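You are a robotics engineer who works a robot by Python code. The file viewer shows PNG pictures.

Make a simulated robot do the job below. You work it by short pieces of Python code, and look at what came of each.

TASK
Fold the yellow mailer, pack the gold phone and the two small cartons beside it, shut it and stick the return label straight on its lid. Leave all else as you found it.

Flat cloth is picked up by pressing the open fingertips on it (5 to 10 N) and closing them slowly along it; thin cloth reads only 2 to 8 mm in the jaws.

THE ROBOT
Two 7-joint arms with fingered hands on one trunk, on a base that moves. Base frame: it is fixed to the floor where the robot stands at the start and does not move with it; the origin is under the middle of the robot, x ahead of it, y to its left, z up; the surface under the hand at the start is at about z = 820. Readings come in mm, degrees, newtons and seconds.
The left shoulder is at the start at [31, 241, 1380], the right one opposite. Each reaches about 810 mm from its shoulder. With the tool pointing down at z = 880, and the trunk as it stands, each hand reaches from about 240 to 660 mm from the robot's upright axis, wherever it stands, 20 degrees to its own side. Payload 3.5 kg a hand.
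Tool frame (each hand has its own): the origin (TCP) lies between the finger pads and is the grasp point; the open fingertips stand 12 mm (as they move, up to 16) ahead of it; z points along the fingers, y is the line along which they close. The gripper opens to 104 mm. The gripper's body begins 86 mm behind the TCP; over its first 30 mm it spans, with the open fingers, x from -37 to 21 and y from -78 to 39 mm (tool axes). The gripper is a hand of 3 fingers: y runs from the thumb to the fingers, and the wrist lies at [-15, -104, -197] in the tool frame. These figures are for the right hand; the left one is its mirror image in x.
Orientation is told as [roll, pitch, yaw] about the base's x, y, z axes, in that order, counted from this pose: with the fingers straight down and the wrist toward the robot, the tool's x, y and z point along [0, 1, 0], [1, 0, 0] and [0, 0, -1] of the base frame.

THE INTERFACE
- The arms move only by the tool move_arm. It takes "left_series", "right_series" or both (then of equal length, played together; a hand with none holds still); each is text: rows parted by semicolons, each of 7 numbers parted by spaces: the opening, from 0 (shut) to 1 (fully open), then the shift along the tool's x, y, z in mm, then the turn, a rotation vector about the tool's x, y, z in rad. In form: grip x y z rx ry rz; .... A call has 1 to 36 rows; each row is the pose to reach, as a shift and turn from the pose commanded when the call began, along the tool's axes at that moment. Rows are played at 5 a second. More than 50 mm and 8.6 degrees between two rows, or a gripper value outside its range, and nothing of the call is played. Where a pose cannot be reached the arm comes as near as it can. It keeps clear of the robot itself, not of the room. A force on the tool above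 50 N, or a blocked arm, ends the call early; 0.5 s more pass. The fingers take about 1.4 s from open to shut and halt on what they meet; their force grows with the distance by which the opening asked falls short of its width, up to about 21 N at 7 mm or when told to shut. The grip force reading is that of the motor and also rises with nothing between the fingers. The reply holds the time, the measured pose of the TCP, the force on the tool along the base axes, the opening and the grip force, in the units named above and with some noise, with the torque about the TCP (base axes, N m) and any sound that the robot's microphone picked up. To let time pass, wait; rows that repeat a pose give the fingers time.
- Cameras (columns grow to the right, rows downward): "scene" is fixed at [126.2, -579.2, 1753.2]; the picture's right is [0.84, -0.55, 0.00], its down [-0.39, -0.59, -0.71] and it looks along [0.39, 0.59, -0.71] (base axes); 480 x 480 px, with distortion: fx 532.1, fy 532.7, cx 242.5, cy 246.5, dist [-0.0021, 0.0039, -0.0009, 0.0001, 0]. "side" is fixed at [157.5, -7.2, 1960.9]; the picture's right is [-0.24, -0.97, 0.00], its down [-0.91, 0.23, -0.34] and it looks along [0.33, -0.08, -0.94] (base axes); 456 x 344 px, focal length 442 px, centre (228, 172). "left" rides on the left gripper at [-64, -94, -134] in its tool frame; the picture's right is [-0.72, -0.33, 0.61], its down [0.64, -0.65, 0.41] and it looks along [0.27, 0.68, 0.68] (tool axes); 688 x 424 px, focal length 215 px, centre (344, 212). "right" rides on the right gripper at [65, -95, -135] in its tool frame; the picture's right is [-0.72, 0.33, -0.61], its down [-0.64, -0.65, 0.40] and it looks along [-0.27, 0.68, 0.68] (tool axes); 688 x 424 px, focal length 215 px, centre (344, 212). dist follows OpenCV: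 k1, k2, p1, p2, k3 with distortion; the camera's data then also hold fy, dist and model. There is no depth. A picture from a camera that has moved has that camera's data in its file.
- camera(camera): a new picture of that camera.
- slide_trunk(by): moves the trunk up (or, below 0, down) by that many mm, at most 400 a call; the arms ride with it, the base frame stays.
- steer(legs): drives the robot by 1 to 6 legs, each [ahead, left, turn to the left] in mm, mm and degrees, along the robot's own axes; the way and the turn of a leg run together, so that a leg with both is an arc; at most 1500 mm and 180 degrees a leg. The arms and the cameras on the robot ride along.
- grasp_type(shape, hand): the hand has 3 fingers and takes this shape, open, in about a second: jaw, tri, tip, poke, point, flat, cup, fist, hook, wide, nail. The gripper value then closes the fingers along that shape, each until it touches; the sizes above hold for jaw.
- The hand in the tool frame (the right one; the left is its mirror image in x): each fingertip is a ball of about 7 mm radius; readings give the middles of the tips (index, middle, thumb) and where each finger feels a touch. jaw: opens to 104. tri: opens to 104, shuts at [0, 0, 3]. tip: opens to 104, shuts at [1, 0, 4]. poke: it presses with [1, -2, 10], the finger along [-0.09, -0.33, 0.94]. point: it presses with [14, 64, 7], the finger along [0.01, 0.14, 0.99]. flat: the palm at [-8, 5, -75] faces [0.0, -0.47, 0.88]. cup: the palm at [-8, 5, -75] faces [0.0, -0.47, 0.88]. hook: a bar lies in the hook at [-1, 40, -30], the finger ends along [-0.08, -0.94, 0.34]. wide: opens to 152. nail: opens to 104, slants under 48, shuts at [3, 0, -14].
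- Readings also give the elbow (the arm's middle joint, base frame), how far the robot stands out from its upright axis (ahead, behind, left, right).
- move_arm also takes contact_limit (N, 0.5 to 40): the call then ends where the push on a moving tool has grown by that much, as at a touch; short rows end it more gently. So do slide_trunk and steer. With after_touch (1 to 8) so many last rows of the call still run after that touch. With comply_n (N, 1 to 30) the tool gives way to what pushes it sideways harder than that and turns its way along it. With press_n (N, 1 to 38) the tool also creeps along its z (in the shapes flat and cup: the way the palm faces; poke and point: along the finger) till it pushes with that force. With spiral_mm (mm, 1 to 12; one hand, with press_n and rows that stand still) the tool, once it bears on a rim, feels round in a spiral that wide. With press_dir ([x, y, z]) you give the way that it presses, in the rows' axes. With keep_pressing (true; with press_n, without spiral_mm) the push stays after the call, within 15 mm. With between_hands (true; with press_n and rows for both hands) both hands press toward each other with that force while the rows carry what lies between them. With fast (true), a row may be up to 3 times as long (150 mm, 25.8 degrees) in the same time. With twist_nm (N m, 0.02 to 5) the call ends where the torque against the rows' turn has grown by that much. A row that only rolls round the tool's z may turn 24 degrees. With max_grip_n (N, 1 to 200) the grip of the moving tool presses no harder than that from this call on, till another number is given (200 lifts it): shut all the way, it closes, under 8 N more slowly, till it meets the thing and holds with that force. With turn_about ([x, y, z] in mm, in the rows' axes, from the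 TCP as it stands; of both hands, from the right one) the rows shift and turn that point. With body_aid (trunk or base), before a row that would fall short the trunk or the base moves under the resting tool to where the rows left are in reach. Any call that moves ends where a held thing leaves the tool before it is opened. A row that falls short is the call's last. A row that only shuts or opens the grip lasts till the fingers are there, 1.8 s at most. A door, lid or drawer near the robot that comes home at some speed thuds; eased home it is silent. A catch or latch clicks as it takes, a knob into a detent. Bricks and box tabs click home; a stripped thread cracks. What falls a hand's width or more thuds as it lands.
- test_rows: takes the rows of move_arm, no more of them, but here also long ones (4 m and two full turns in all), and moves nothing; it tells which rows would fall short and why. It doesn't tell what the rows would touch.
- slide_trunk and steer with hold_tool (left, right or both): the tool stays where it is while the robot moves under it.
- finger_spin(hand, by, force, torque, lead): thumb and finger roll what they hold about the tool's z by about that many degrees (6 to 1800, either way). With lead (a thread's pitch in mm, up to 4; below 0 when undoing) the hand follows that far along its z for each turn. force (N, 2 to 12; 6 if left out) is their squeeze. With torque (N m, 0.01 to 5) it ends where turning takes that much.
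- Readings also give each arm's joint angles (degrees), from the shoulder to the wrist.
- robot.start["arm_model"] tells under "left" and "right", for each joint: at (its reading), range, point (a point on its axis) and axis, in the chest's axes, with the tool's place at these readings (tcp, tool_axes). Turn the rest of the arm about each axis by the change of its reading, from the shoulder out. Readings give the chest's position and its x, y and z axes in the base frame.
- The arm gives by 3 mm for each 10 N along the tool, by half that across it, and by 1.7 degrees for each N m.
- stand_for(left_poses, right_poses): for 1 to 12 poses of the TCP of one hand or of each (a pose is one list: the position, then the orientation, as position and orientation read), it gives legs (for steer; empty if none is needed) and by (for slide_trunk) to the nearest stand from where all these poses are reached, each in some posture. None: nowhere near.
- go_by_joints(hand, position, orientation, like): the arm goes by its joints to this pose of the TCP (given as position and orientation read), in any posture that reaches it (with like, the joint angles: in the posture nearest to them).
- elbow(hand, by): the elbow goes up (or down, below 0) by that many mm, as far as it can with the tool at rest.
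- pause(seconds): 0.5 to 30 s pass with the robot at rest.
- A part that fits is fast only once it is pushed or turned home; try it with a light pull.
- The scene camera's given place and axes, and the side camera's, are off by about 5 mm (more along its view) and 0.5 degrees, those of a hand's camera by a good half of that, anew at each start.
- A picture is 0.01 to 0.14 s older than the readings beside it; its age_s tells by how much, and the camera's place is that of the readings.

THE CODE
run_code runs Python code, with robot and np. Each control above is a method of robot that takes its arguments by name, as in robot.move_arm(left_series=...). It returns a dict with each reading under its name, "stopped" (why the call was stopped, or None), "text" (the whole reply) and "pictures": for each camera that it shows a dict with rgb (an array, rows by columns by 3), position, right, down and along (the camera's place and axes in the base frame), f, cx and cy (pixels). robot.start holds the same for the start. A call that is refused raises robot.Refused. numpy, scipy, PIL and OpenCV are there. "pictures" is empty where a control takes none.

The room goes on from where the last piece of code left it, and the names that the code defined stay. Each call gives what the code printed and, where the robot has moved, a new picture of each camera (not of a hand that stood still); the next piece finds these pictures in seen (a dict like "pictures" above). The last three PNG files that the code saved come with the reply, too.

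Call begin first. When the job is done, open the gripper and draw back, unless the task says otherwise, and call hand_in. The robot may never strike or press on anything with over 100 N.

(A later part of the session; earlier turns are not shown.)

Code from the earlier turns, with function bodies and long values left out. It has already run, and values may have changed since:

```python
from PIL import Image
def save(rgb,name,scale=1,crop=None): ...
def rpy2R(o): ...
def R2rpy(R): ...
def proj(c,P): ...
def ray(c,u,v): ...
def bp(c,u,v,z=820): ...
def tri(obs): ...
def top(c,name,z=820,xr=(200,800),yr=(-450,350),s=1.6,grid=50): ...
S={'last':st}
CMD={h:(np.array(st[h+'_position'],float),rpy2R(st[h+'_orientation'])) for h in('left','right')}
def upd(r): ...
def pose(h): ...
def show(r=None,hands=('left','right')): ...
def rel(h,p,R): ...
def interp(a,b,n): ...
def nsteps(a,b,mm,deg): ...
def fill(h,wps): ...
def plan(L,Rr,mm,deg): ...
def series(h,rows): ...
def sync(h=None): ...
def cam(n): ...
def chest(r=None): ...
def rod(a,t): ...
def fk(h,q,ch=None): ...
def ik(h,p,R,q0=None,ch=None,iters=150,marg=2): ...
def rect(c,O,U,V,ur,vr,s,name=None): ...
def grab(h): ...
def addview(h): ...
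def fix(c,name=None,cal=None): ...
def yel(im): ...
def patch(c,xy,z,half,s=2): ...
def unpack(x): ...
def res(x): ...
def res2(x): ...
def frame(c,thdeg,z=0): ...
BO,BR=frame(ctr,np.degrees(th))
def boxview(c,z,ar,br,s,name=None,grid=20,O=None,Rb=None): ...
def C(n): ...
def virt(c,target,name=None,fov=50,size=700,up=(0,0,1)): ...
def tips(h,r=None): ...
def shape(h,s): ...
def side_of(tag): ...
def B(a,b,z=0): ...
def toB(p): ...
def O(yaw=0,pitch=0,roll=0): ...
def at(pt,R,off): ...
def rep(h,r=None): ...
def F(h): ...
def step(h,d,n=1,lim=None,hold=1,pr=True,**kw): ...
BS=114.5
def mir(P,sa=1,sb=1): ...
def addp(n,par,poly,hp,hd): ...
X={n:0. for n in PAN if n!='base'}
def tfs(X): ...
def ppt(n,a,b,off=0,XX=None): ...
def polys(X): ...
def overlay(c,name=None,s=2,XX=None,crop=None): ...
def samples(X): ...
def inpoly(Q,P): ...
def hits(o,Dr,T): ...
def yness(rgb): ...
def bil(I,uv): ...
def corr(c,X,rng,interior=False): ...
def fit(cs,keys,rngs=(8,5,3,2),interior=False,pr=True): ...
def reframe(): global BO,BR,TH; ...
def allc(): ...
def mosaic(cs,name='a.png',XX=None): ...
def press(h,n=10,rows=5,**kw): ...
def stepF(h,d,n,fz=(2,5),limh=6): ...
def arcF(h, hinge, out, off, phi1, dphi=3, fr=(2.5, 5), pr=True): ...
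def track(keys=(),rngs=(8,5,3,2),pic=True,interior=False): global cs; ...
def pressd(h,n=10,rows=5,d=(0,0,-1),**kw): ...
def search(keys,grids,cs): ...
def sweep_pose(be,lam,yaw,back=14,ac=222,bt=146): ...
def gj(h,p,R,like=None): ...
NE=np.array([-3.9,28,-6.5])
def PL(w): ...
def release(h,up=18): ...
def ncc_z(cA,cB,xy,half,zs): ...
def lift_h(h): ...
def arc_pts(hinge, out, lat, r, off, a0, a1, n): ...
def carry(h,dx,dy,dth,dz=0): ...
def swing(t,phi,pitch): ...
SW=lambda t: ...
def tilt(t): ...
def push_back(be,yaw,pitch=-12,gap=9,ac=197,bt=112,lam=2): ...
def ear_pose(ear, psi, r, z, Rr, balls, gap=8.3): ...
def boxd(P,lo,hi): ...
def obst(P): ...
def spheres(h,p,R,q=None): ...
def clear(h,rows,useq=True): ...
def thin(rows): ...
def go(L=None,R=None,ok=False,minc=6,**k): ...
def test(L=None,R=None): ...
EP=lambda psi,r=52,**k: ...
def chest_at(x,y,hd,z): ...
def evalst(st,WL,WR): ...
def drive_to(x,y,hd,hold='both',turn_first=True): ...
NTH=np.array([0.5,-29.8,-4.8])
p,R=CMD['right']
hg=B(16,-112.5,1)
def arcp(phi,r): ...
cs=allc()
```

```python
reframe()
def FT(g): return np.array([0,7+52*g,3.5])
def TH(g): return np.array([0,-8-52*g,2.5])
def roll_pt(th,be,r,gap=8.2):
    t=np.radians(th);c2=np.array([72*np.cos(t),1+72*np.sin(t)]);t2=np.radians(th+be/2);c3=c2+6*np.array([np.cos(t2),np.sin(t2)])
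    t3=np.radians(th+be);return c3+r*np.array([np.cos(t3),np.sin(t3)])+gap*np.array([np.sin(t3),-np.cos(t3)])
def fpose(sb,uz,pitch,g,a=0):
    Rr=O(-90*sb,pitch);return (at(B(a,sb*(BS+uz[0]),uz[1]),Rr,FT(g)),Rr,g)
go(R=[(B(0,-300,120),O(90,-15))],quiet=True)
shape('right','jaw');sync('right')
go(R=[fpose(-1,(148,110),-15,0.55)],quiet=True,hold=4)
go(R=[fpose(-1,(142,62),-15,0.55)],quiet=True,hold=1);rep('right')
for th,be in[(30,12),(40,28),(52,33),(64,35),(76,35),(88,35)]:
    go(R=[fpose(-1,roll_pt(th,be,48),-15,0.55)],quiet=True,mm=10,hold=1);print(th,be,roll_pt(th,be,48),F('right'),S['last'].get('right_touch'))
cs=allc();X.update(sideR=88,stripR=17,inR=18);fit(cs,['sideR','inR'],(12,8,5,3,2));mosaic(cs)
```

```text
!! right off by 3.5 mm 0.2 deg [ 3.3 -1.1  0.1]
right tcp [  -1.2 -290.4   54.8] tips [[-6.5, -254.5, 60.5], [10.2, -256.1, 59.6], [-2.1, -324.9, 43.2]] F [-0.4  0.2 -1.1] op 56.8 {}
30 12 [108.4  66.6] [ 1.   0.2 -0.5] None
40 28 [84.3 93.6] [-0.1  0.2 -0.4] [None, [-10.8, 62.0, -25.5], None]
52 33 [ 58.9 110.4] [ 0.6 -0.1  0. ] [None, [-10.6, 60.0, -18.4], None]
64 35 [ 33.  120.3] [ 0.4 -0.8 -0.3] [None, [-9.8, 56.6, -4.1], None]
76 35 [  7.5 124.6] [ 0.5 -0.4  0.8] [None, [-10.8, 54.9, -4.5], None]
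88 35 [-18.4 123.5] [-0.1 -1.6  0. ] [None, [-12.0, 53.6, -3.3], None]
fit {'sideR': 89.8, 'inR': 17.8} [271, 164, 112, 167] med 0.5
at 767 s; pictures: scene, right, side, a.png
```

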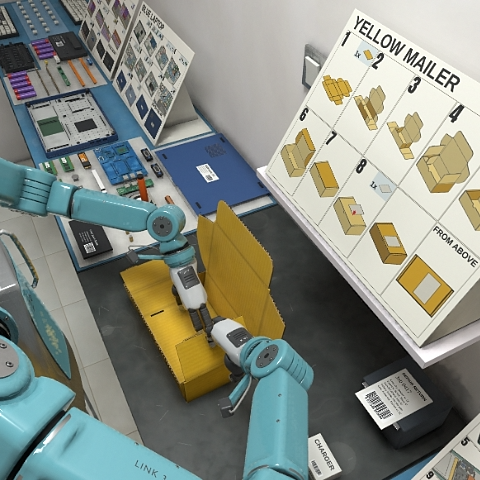

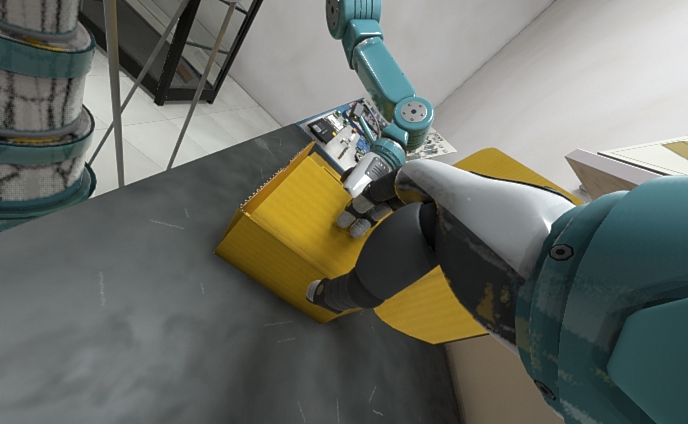

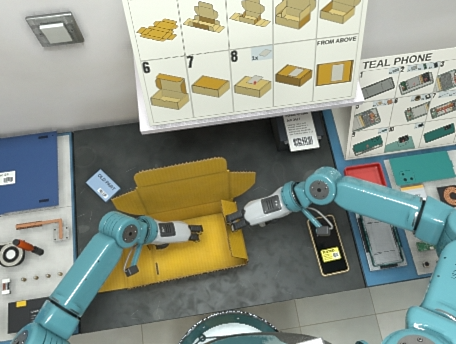

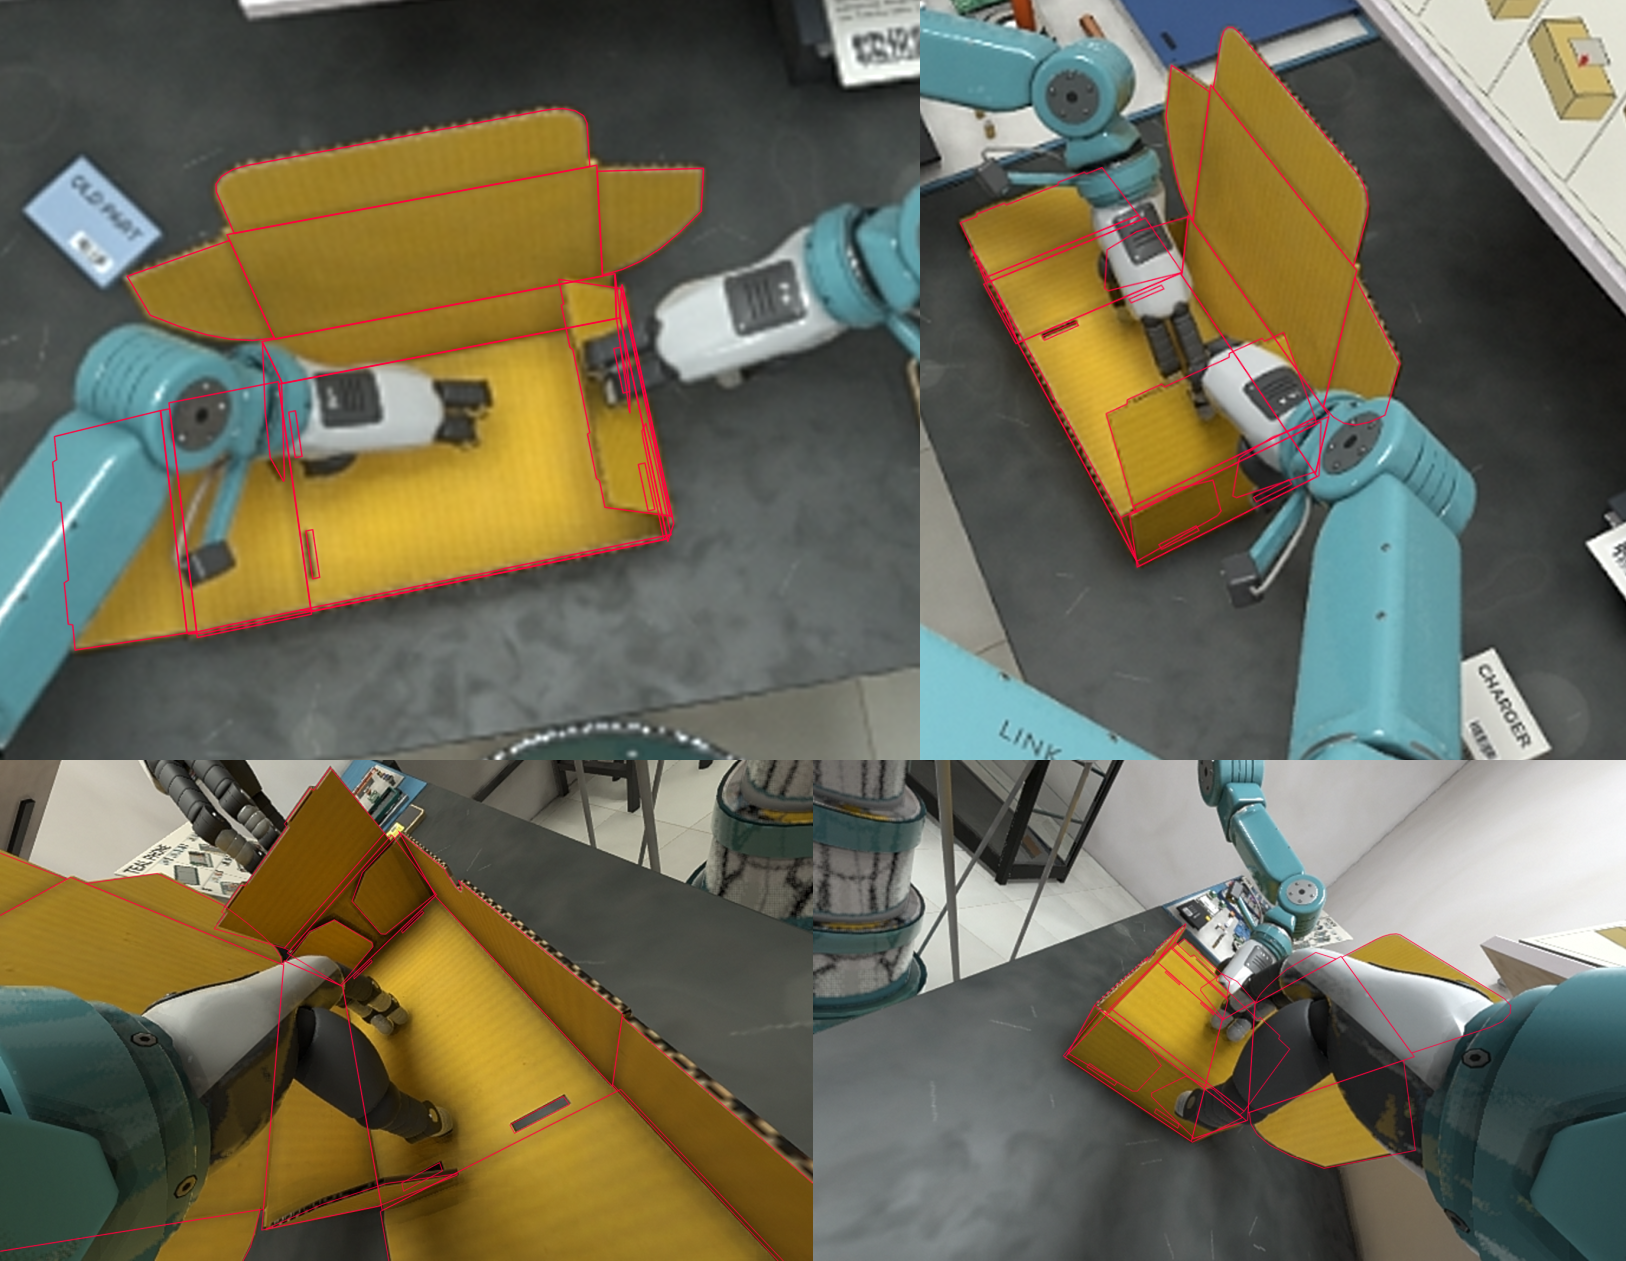

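```python
def pinchpose(sb,f,t,a=0):
    d=np.array(f)-np.array(t);dist=np.linalg.norm(d);g=max(0,(dist-14.5)/104);pitch=-np.degrees(np.arctan2(d[1],-d[0]))
    return fpose(sb,f,pitch,g,a)
upd(robot.pause(seconds=4))
W=[fpose(-1,roll_pt(91,48,48),-19,0.55),fpose(-1,roll_pt(91,60,48),-22,0.53),fpose(-1,roll_pt(91,74,48),-24,0.52),
   pinchpose(-1,roll_pt(90.5,90,48),(9.5,62)),pinchpose(-1,roll_pt(90,104,48),(9,56)),pinchpose(-1,roll_pt(90,118,48),(8.5,50)),pinchpose(-1,roll_pt(90,130,48),(8.5,45))]
for w in W:
    go(R=[w],quiet=True,mm=6,hold=1);rep('right')
cs=allc();X.update(sideR=90,stripR=65,inR=65);fit(cs,['sideR','stripR','inR'],(8,5,3,2));mosaic(cs)
d={c['name']:c for c in cs};virt(d['left'],B(-20,-100,50),'b.png',fov=40)
```

```text
right tcp [  -0.8 -115.2  109. ] tips [[-7.0, -80.0, 117.3], [11.0, -80.1, 116.5], [-1.7, -148.7, 95.1]] F [-0.  -1.5  0.9] op 56.5 {'right_touch': [[9.7, 38.1, 12.1], None, None]}
right tcp [  -1.2 -105.   100.2] tips [[-6.4, -71.4, 109.6], [9.2, -70.9, 110.3], [-2.0, -137.8, 84.5]] F [ 0.5 -0.8  1.8] op 55.3 {'right_touch': [[10.6, 36.0, 11.8], [-7.2, 34.0, 12.3], None]}
right tcp [ -1.6 -97.2  88.2] tips [[-6.8, -63.9, 98.9], [9.8, -63.6, 98.6], [-1.0, -127.7, 70.7]] F [-1.3 -0.5  1.9] op 54.4 {'right_touch': [None, [-8.2, 32.9, 11.8], None]}
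right tcp [ -0.6 -93.7  77.5] tips [[-7.0, -60.9, 85.1], [9.7, -61.0, 85.5], [-0.1, -125.1, 63.4]] F [-0.3 -0.1  2.2] op 51.3 {'right_touch': [None, [-9.1, 31.4, 11.7], None]}
right tcp [ -1.8 -92.9  69.7] tips [[-7.9, -60.6, 75.0], [9.4, -61.0, 75.3], [-1.3, -123.5, 56.9]] F [ 0.2 -0.7  4.1] op 50.5 {'right_touch': [None, [-12.0, 30.2, 11.1], None]}
right tcp [ -0.6 -92.4  61.4] tips [[-6.6, -64.0, 63.2], [10.4, -63.5, 64.0], [-0.5, -121.2, 52.6]] F [-0.6 -1.7  4.8] op 43.8 {'right_touch': [None, [-12.1, 27.1, 10.6], [0.1, -23.2, 3.7]]}
right tcp [ -0.3 -95.2  52. ] tips [[-6.0, -68.9, 51.3], [11.2, -68.5, 52.3], [0.2, -122.3, 45.6]] F [-0.2 -2.   3.7] op 39.9 {'right_touch': [[5.8, 22.5, 7.8], None, [-0.4, -21.2, 3.9]]}
fit {'sideR': 90.0, 'stripR': 72.4, 'inR': 65.0} [210, 84, 76, 121] med 0.5
at 779 s; pictures: scene, right, side, a.png, b.png
```

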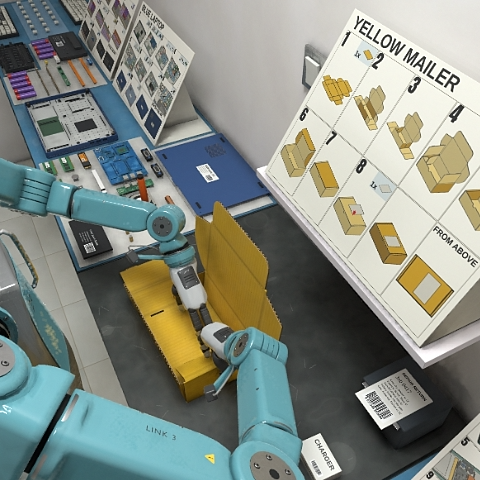

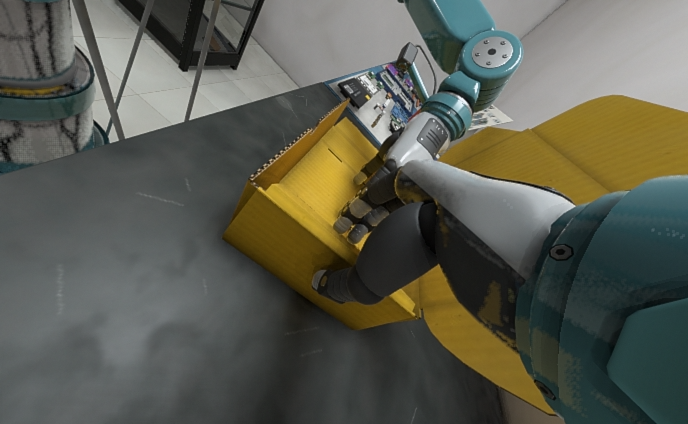

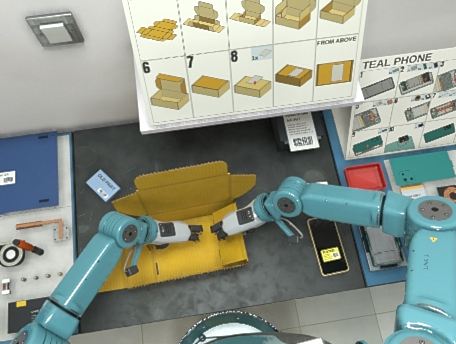

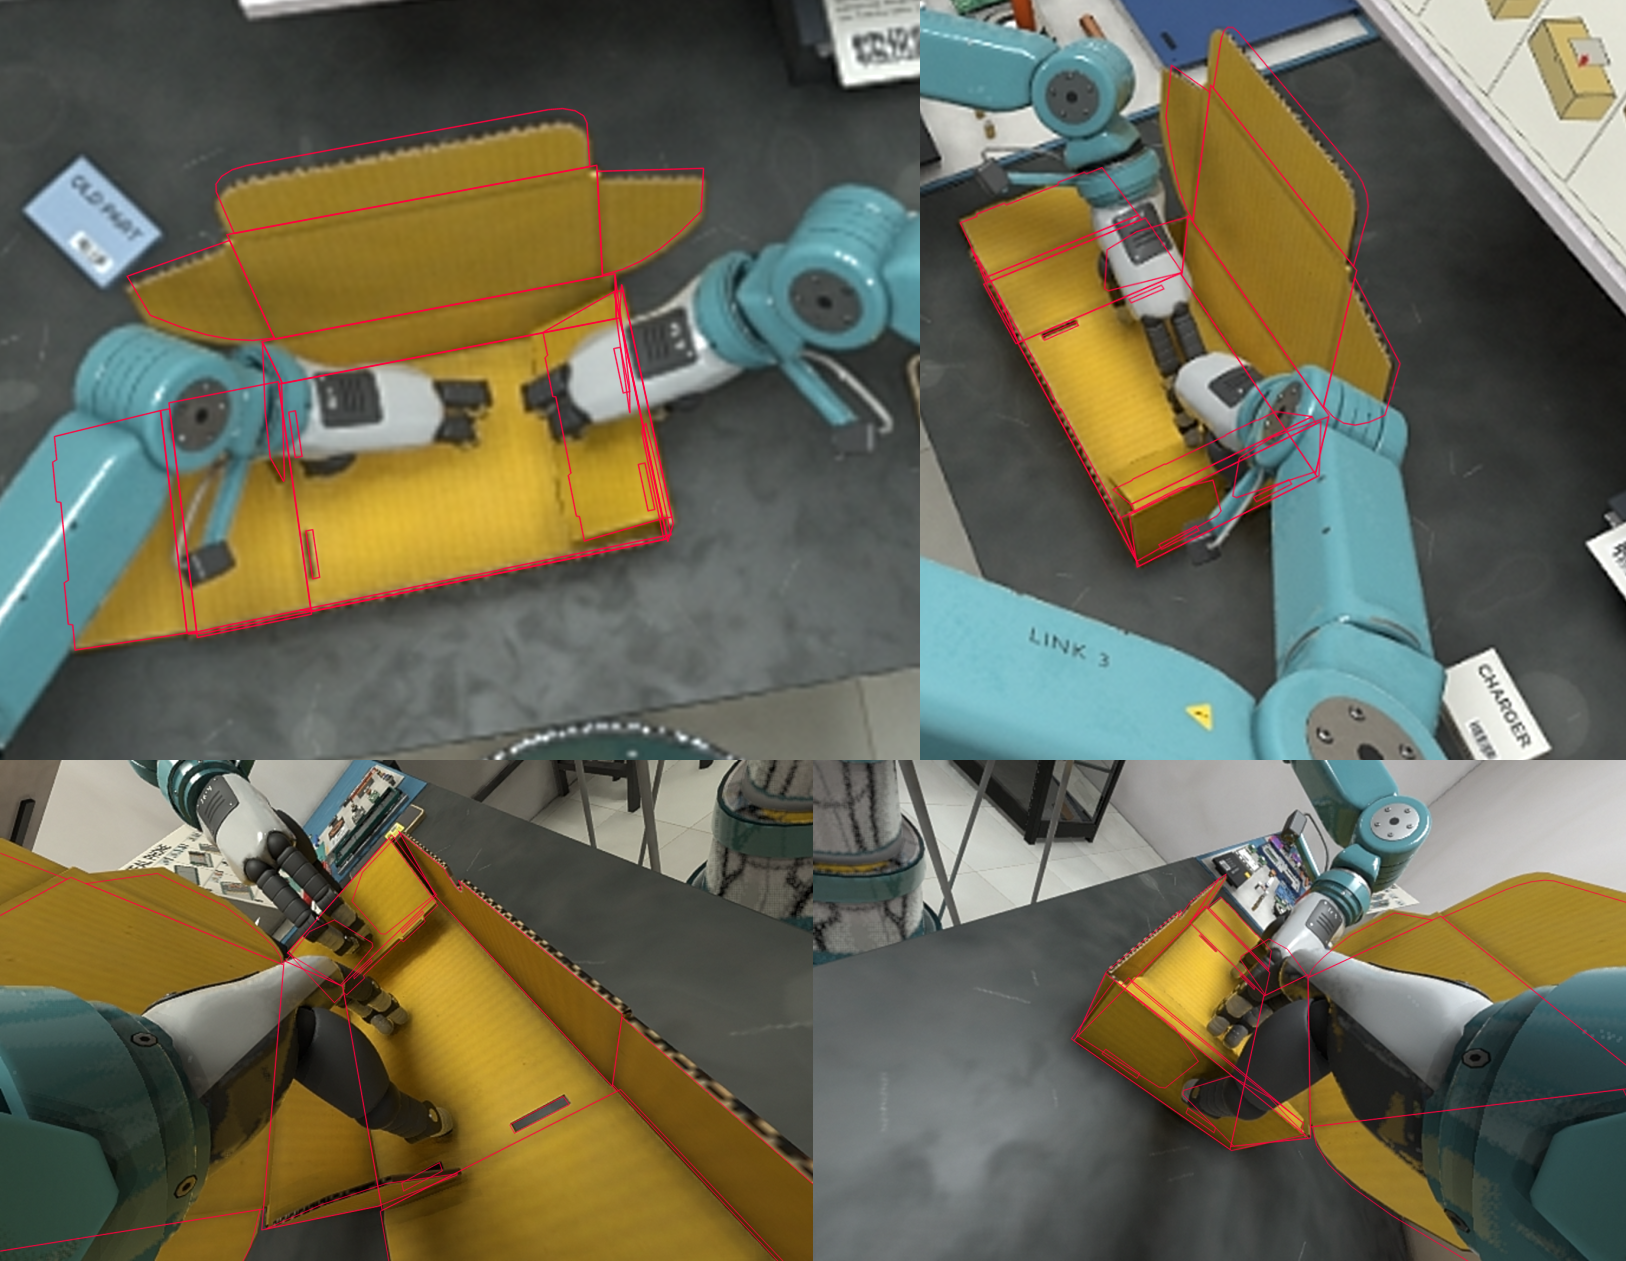

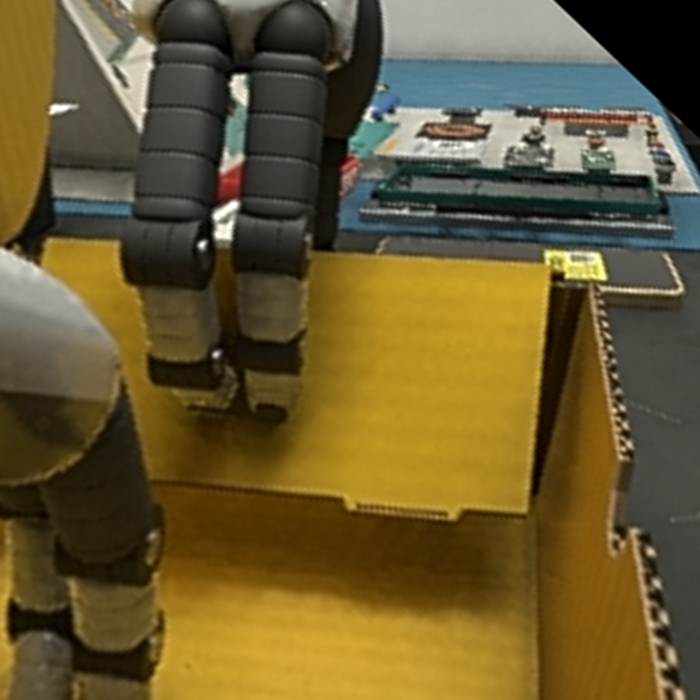

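```python
W=[pinchpose(-1,roll_pt(90,142,48),(8.2,40)),pinchpose(-1,roll_pt(90,152,48),(8.2,35)),pinchpose(-1,roll_pt(90,161,48),(8.2,31)),pinchpose(-1,roll_pt(90,169,48),(8.2,28)),pinchpose(-1,roll_pt(90,176,48),(8.2,26))]
for w in W:
    r=go(R=[w],quiet=True,mm=5,hold=2,max_grip_n=14);rep('right');print(r['right_finger_force'])
cs=allc();X.update(sideR=90,stripR=88,inR=88,back=85);fit(cs,['back','front','lid'],(8,5,3,2));mosaic(cs)
d={c['name']:c for c in cs};virt(d['left'],B(-20,-100,30),'b.png',fov=30)
```

```text
right tcp [ -0.9 -97.9  45.5] tips [[-6.8, -74.2, 43.0], [9.5, -73.7, 44.0], [-0.3, -121.5, 41.4]] F [-0.2 -3.2  6. ] op 34.4 {'right_mean force': [-0.1, -1.69, 5.82], 'right_touch': [[5.5, 18.7, 6.8], None, [0.5, -18.3, 2.4]]}
5.4
  !! right off by 3.2 mm 0.6 deg [-1.   0.5  3. ]
right tcp [  -1.  -100.2   42. ] tips [[-5.8, -80.2, 39.5], [10.4, -79.1, 39.7], [-0.9, -121.3, 38.9]] F [ 0.6 -1.2  6.9] op 30.6 {'right_mean force': [0.5, -3.38, 8.32], 'right_touch': [[6.2, 16.5, 5.4], [-11.8, 16.1, 5.9], [0.3, -15.6, 3.4]]}
4.7
  !! right off by 5.6 mm 0.4 deg [-0.9  1.2  5.4]
right tcp [  -1.  -102.6   40. ] tips [[-6.3, -84.7, 37.3], [9.9, -82.4, 37.3], [-0.6, -120.6, 37.6]] F [-1.9 -1.8 12.2] op 27.7 {'right_mean force': [-2.0, -2.11, 11.34], 'right_touch': [[5.8, 13.7, 4.7], [-10.8, 14.2, 5.1], [-0.4, -12.4, 2.2]]}
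13.5
  !! right off by 9.0 mm 1.1 deg [-0.3  2.6  8.6]
right tcp [  -0.4 -104.2   40.1] tips [[-5.6, -86.4, 37.5], [11.2, -85.2, 37.6], [-0.1, -122.3, 37.6]] F [-0.7 -0.  15.4] op 27.0 {'right_mean force': [-1.06, 0.35, 14.68], 'right_touch': [[6.5, 14.2, 4.7], [-11.1, 13.9, 4.8], [-0.2, -12.5, 2.0]]}
14.4
  !! right off by 10.7 mm 0.7 deg [-0.3  4.8  9.6]
right tcp [  -0.5 -104.8   39. ] tips [[-5.8, -87.0, 36.2], [10.7, -84.7, 37.1], [0.3, -122.0, 37.0]] F [-1.7  3.7 16.8] op 26.6 {'right_mean force': [-1.01, 3.25, 17.09], 'right_touch': [[6.3, 14.2, 5.0], [-11.1, 15.0, 5.1], [0.1, -11.5, 2.9]]}
13.8
fit {'back': 85.5, 'front': 83.4, 'lid': -2.3} [241, 156, 99, 155] med 0.5
at 785 s; pictures: scene, right, side, a.png, b.png
```

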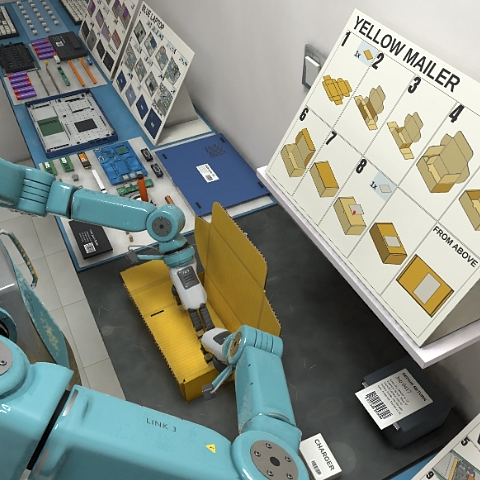

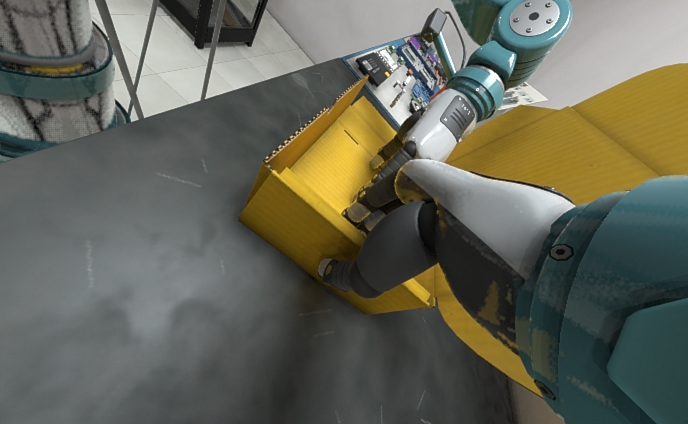

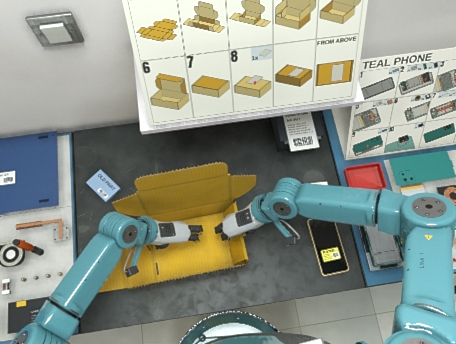

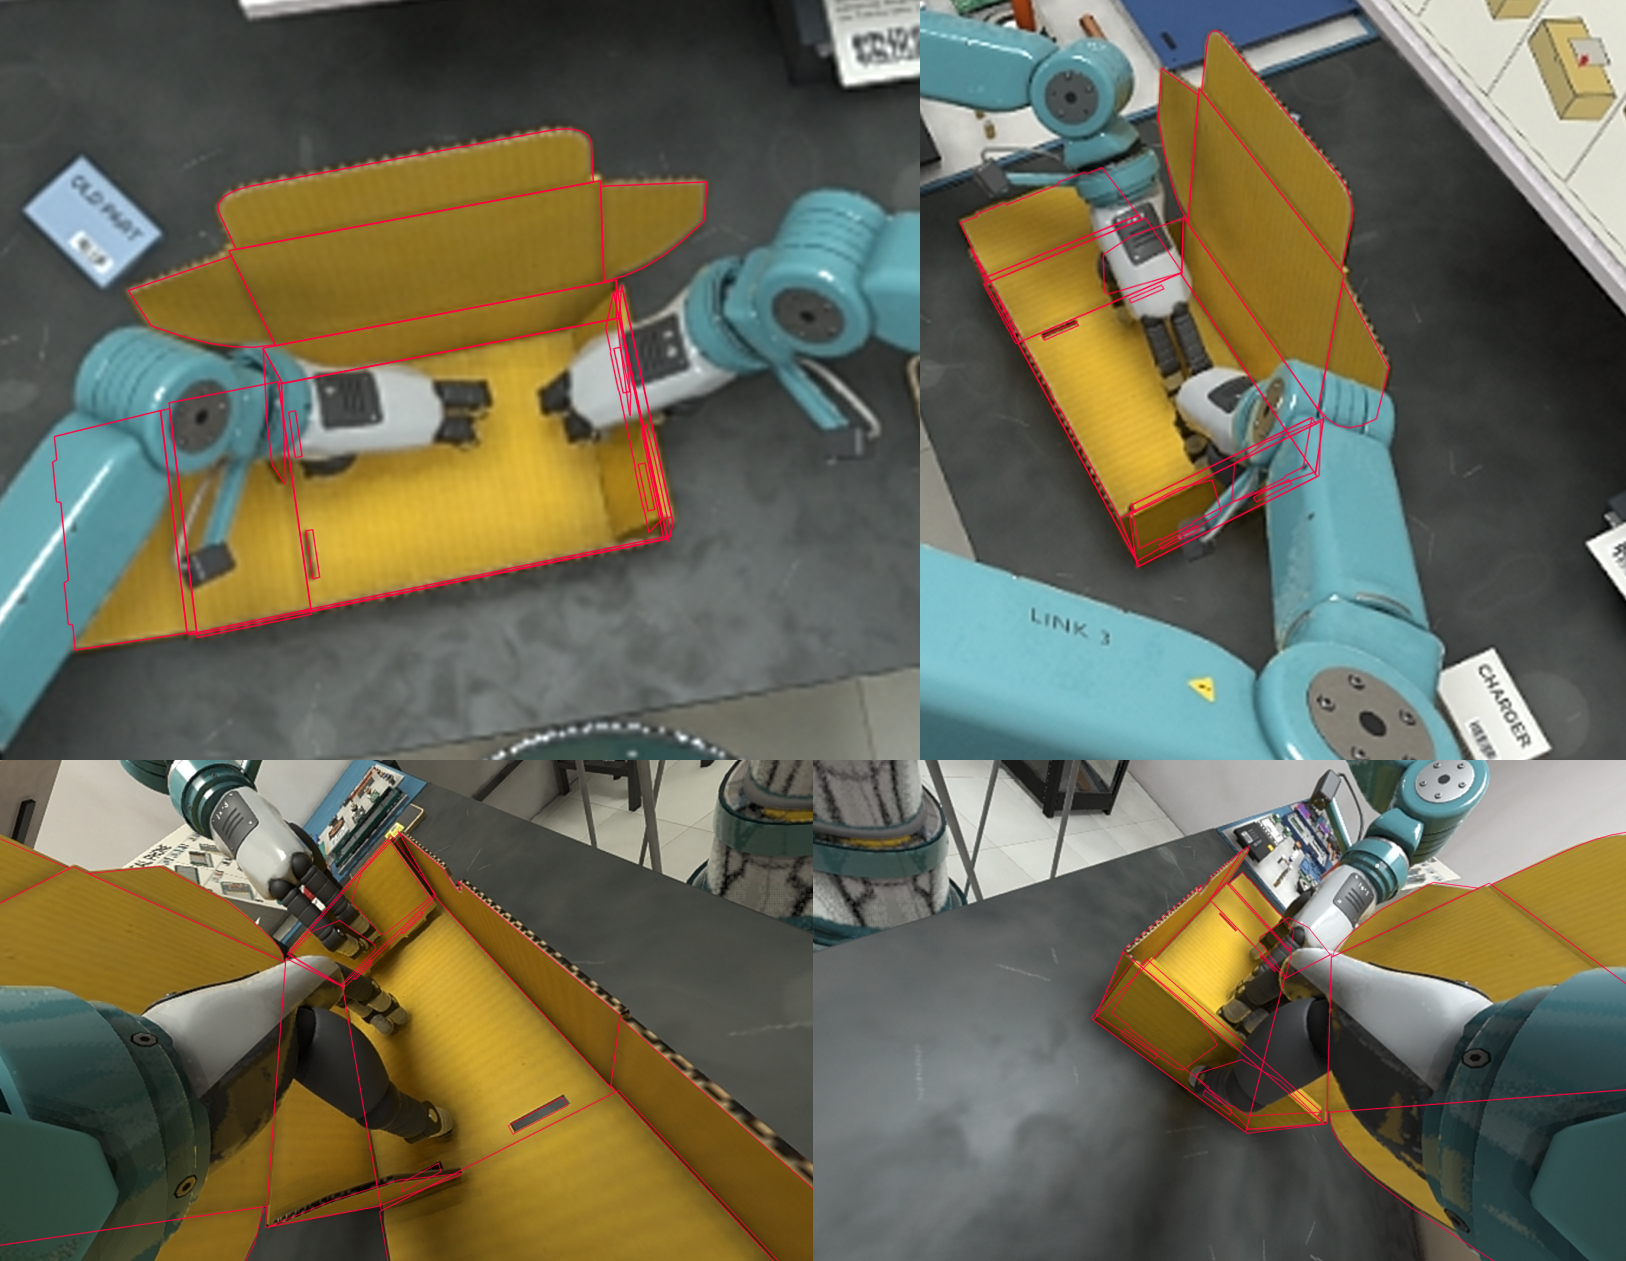

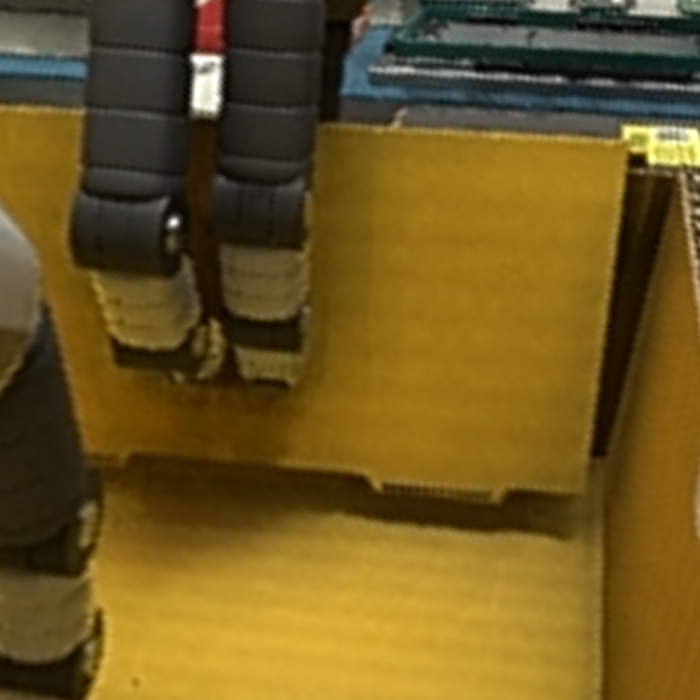

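```python
r=step('right',[0,4,9.5],hold=3);rep('right');print(r['right_finger_force'])
cs=allc();d={c['name']:c for c in cs}
v1=virt(d['right'],B(-65,-108,60),fov=20);v2=virt(d['right'],B(65,-108,65),fov=20);v3=virt(d['left'],B(-55,-100,35),fov=22);v4=virt(d['scene'],B(-40,-105,50),fov=5)
Image.fromarray(np.vstack([np.hstack([v1['rgb'],v2['rgb']]),np.hstack([v3['rgb'],v4['rgb']])])).save('a.png')
```

```text
cmd [  -0.  -105.6   38.9] meas [  -0.8 -104.1   39.1] F [0.9 1.  1.6] [[[5.8, 13.8, 5.1], [-10.6, 14.1, 5.2], [-0.2, -12.8, 1.9]]]
right tcp [  -0.8 -104.1   39.1] tips [[-7.5, -85.3, 36.1], [10.4, -84.1, 37.0], [-0.0, -121.3, 37.2]] F [0.9 1.  1.6] op 25.8 {'right_mean force': [0.92, 0.82, 2.01], 'right_touch': [[5.8, 13.8, 5.1], [-10.6, 14.1, 5.2], [-0.2, -12.8, 1.9]]}
14.0
at 786 s; pictures: scene, side, a.png
```

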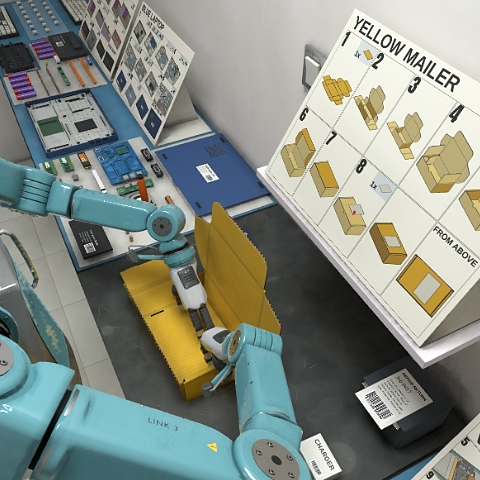

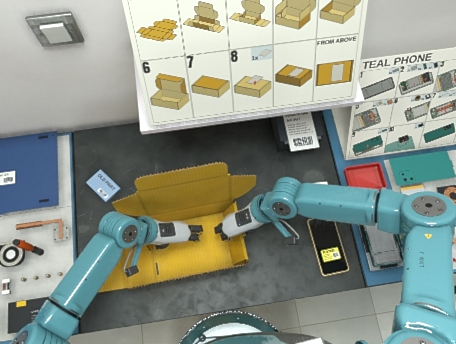

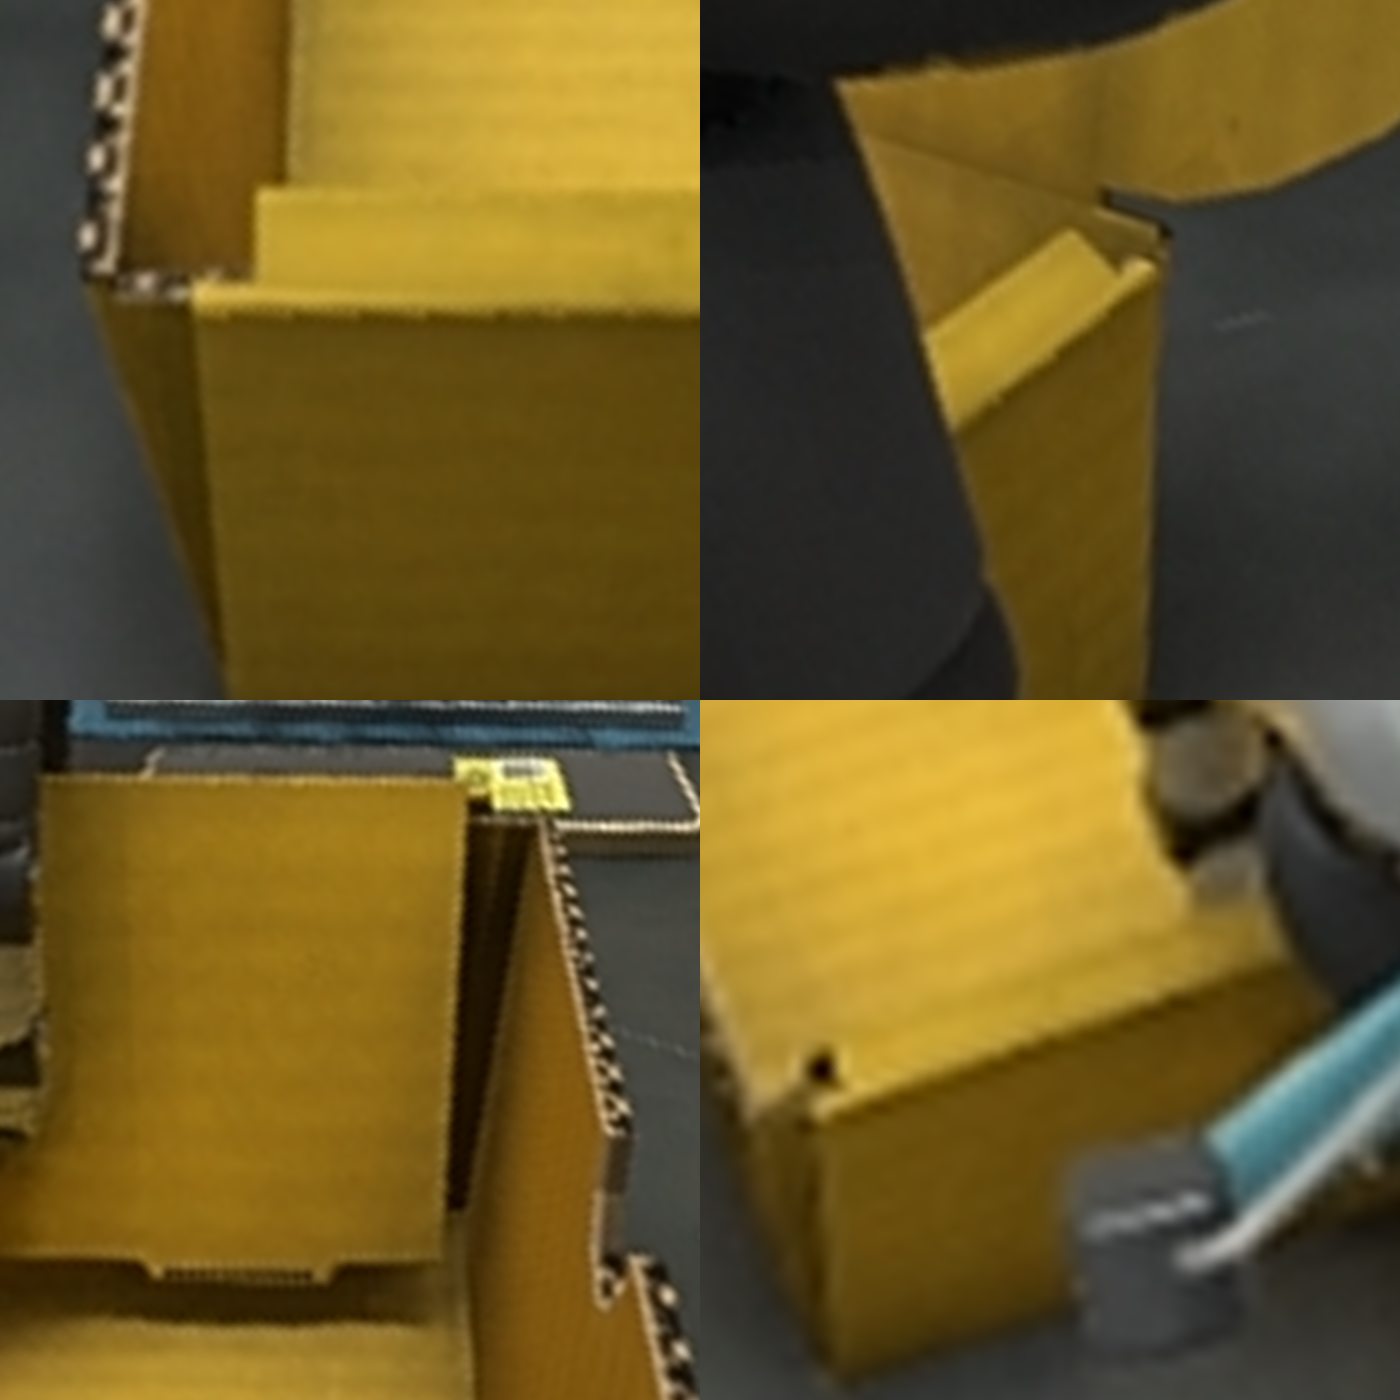

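```python
r=go(R=[(None,None,0.0)],hold=5,quiet=True,max_grip_n=200);rep('right');print(r['right_finger_force'],r['right_ft_torque'])
for i in range(4):
    f=F('right');r=step('right',[0,-1.5,0],hold=2);print(r['right_opening'],r['right_finger_force'])
    if np.linalg.norm(F('right'))>8: break
rep('right')
cs=allc();d={c['name']:c for c in cs}
v1=virt(d['right'],B(-65,-108,60),fov=20);v3=virt(d['left'],B(-55,-100,35),fov=22)
Image.fromarray(np.hstack([v1['rgb'],v3['rgb']])).save('a.png')
```

```text
right tcp [  -1.6 -104.9   40. ] tips [[-6.8, -87.9, 36.2], [8.6, -87.4, 36.7], [-1.0, -121.0, 38.2]] F [ 0.6 -1.1  3. ] op 21.8 {'right_mean force': [0.84, -0.32, 2.62], 'right_touch': [[5.1, 12.0, 5.4], [-10.0, 12.6, 5.0], [-0.5, -11.5, 2.3]]}
21.1 [0.07, 0.02, -0.01]
 cmd [  -0.  -107.1   38.9] meas [  -1.  -106.    40.7] F [0.2 1.8 1.5] [[[5.0, 14.3, 5.1], [-10.8, 14.1, 5.5], [0.3, -9.9, 2.1]]]
21.8 21.1
  !! right off by 3.2 mm 0.3 deg [-1.7  2.7  0.6]
 cmd [  -0.  -108.6   38.9] meas [  -1.8 -106.    39.5] F [-1.8  3.4  1.9] [[[5.5, 14.2, 5.0], [-10.8, 14.0, 4.8], [0.7, -10.0, 2.1]]]
21.5 20.8
  !! right off by 3.7 mm 0.4 deg [-0.6  3.2  1.8]
 cmd [   0.  -110.1   38.9] meas [  -0.8 -106.9   40.7] F [0.6 5.3 0.6] [[[4.9, 14.2, 5.0], [-11.6, 13.9, 5.5], [0.7, -8.8, 1.6]]]
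20.9 21.1
  !! right off by 5.6 mm 0.6 deg [-0.5  5.5  1.1]
 cmd [   0.  -111.6   38.9] meas [  -0.7 -106.1   40. ] F [0.1 8.  0.4] [[[5.9, 14.7, 4.8], [-10.3, 14.8, 5.2], [0.0, -9.5, 2.3]]]
20.8 21.1
right tcp [  -0.7 -106.1   40. ] tips [[-7.4, -87.9, 35.7], [10.0, -86.5, 37.4], [-0.9, -119.7, 37.4]] F [0.1 8.  0.4] op 20.8 {'right_mean force': [0.75, 7.33, -0.05], 'right_touch': [[5.9, 14.7, 4.8], [-10.3, 14.8, 5.2], [0.0, -9.5, 2.3]]}
at 790 s; pictures: scene, right, side, a.png
```

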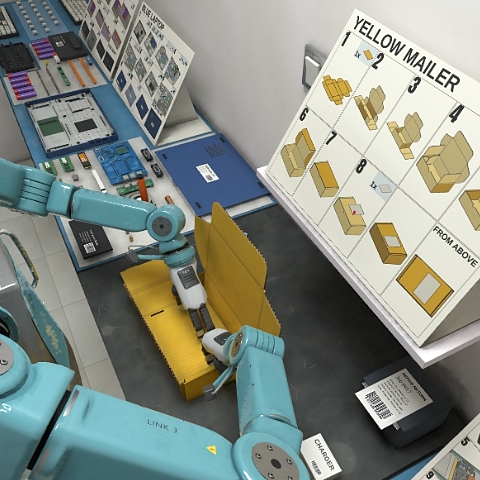

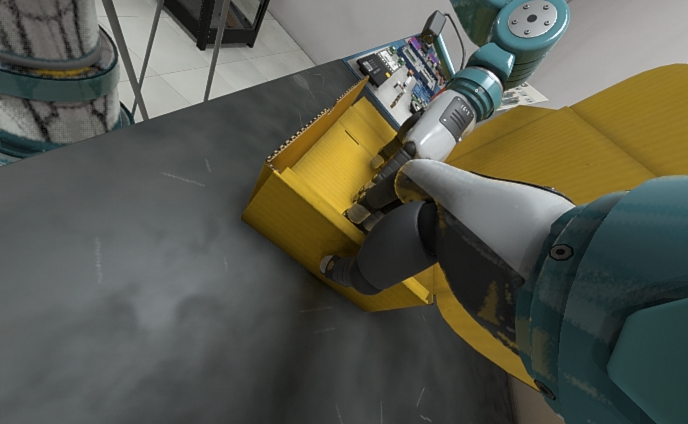

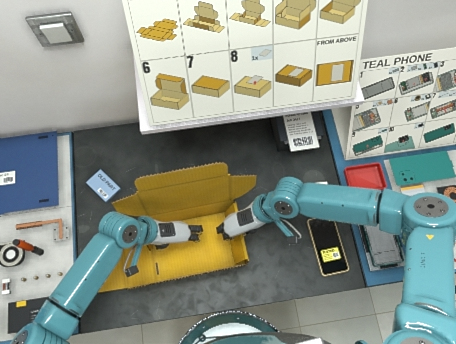

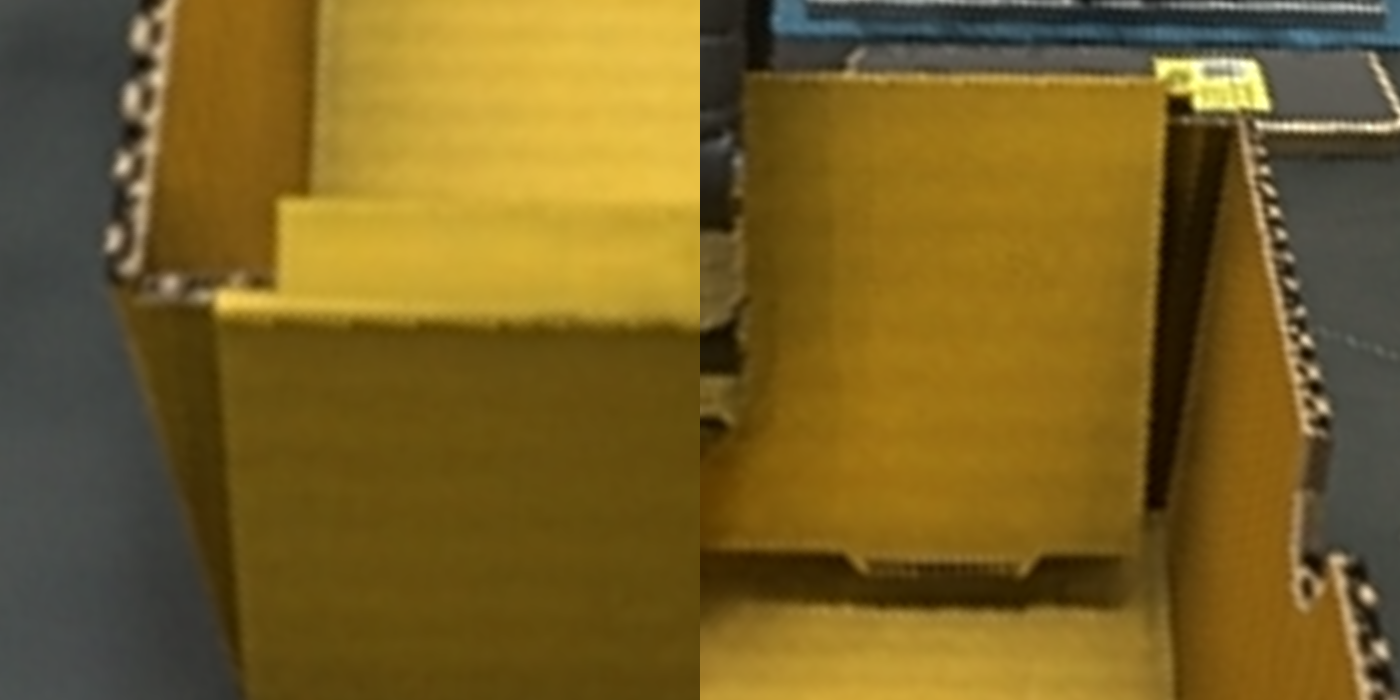

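```python
r=step('right',[0,5.5,0],hold=2)
r=go(R=[(None,None,0.22)],hold=4,quiet=True);rep('right');print(r['right_finger_force'])
Rl=O(-88,0)
WL=[(B(10,46,105),Rl,0.3),(B(-112,10,105),Rl,0.1),(B(-112,-40,52),Rl,0.1),(B(-92,-40,52),Rl,0.1)]
sync('left');test(L=WL)
```

```text
cmd [   0.  -106.1   38.9] meas [  -0.9 -106.4   40. ] F [-0.3 -1.   1.8] [[[5.5, 13.3, 5.2], [-11.9, 13.3, 4.8], [-0.8, -9.8, 2.1]]]
right tcp [  -0.7 -104.9   40.9] tips [[-6.8, -85.6, 36.4], [11.4, -86.4, 38.1], [-0.5, -121.4, 39.6]] F [0.8 0.6 2.2] op 24.3 {'right_mean force': [0.42, 0.14, 2.83], 'right_touch': [[5.2, 14.2, 5.9], [-11.6, 13.3, 5.0], [0.5, -10.7, 2.1]]}
0.0
left clearance (74.5, 'table', 'palm', 0)
['every row is in reach']
at 792 s; pictures: scene, right, side
```

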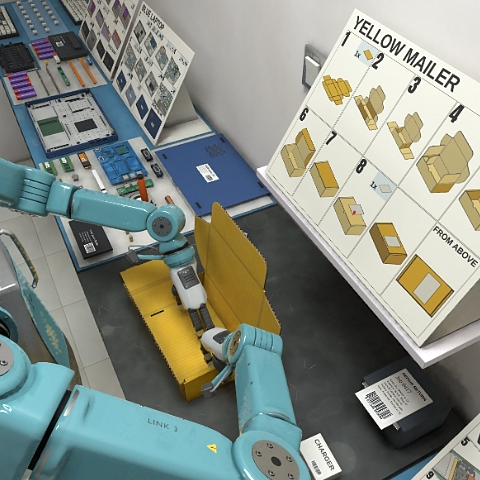

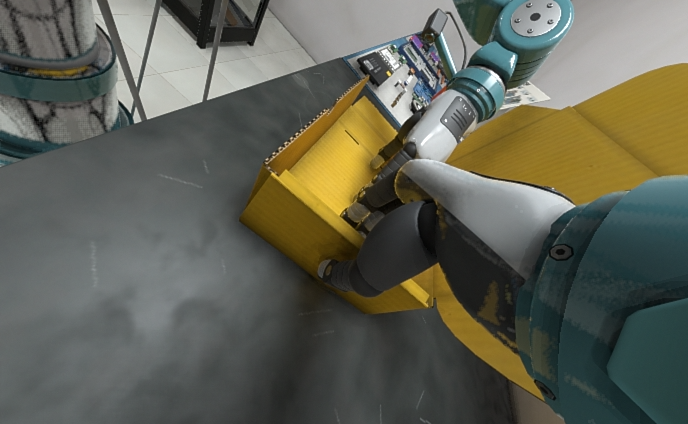

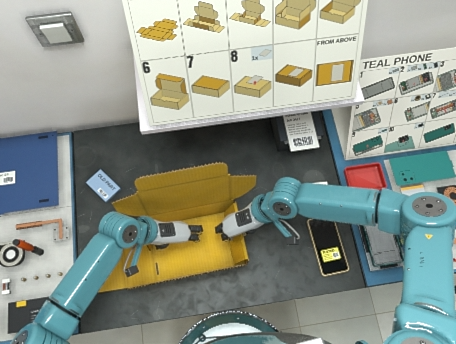

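```python
release('left',25)
go(L=[(B(10,46,105),Rl,0.75),(B(-112,10,105),Rl,0.1),(B(-112,-40,52),Rl,0.1)],quiet=True,hold=2);rep('left')
r=step('left',[2,0,0],9,lim=4.5)
rep('left');rep('right')
cs=allc();X.update(front=88,stripR=55,inR=103);fit(cs,['x','y','th','back','front','lid'],(5,3,2));mosaic(cs)
```

```text
left tcp [-112.1  -39.8   49.8] tips [[-117.6, -52.1, 45.6], [-100.6, -51.6, 46.0], [-113.6, -26.8, 46.4]] F [ 0.1  0.5 -0.3] op 9.0 {'left_mean force': [-0.07, -0.33, -0.01]}
 cmd [-110.  -40.   52.] meas [-110.   -39.1   50.2] F [-0.3  0.1 -0.8] []
 cmd [-108.  -40.   52.] meas [-109.7  -38.8   50.2] F [-0.1  0.1  0.6] []
 cmd [-106.  -40.   52.] meas [-106.9  -39.6   51.5] F [ 0.4  0.  -1.2] []
 cmd [-104.  -40.   52.] meas [-103.9  -39.4   52. ] F [-0.8 -0.  -0.6] []
 cmd [-102.  -40.   52.] meas [-102.1  -39.3   52.6] F [-0.4 -0.  -0.9] [[None, [19.5, 34.6, -20.1], None]]
 cmd [-100.  -40.   52.] meas [-99.5 -37.8  50.5] F [-0.9  1.   0.4] [[None, [19.3, 35.6, -19.4], None]]
 cmd [-98. -40.  52.] meas [-98.1 -38.3  50.8] F [-0.8  0.3  0.2] []
 cmd [-96. -40.  52.] meas [-95.9 -39.5  51.3] F [-0.5 -0.1 -0.5] [[None, [18.5, 31.8, -14.4], None]]
 cmd [-94. -40.  52.] meas [-94.9 -39.9  51.5] F [-0.6  0.3 -0.8] [[None, [19.6, 31.0, -13.9], None]]
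left tcp [-94.9 -39.9  51.5] tips [[-100.4, -52.2, 47.3], [-83.8, -51.6, 46.7], [-95.5, -26.3, 48.4]] F [-0.6  0.3 -0.8] op 8.6 {'left_touch': [None, [19.6, 31.0, -13.9], None]}
right tcp [   0.1 -105.4   39.5] tips [[-6.1, -86.8, 34.7], [10.6, -86.8, 35.1], [0.5, -123.0, 36.6]] F [-0.   0.3  0.7] op 22.9 {'right_touch': [[6.1, 12.9, 5.7], None, [-0.2, -10.1, 3.9]]}
fit {'x': 392.5, 'y': 9.6, 'th': -3.5, 'back': 85.5, 'front': 84.3, 'lid': -2.0} [194, 143, 0, 95] med 0.43
at 802 s; pictures: scene, left, side, a.png
```

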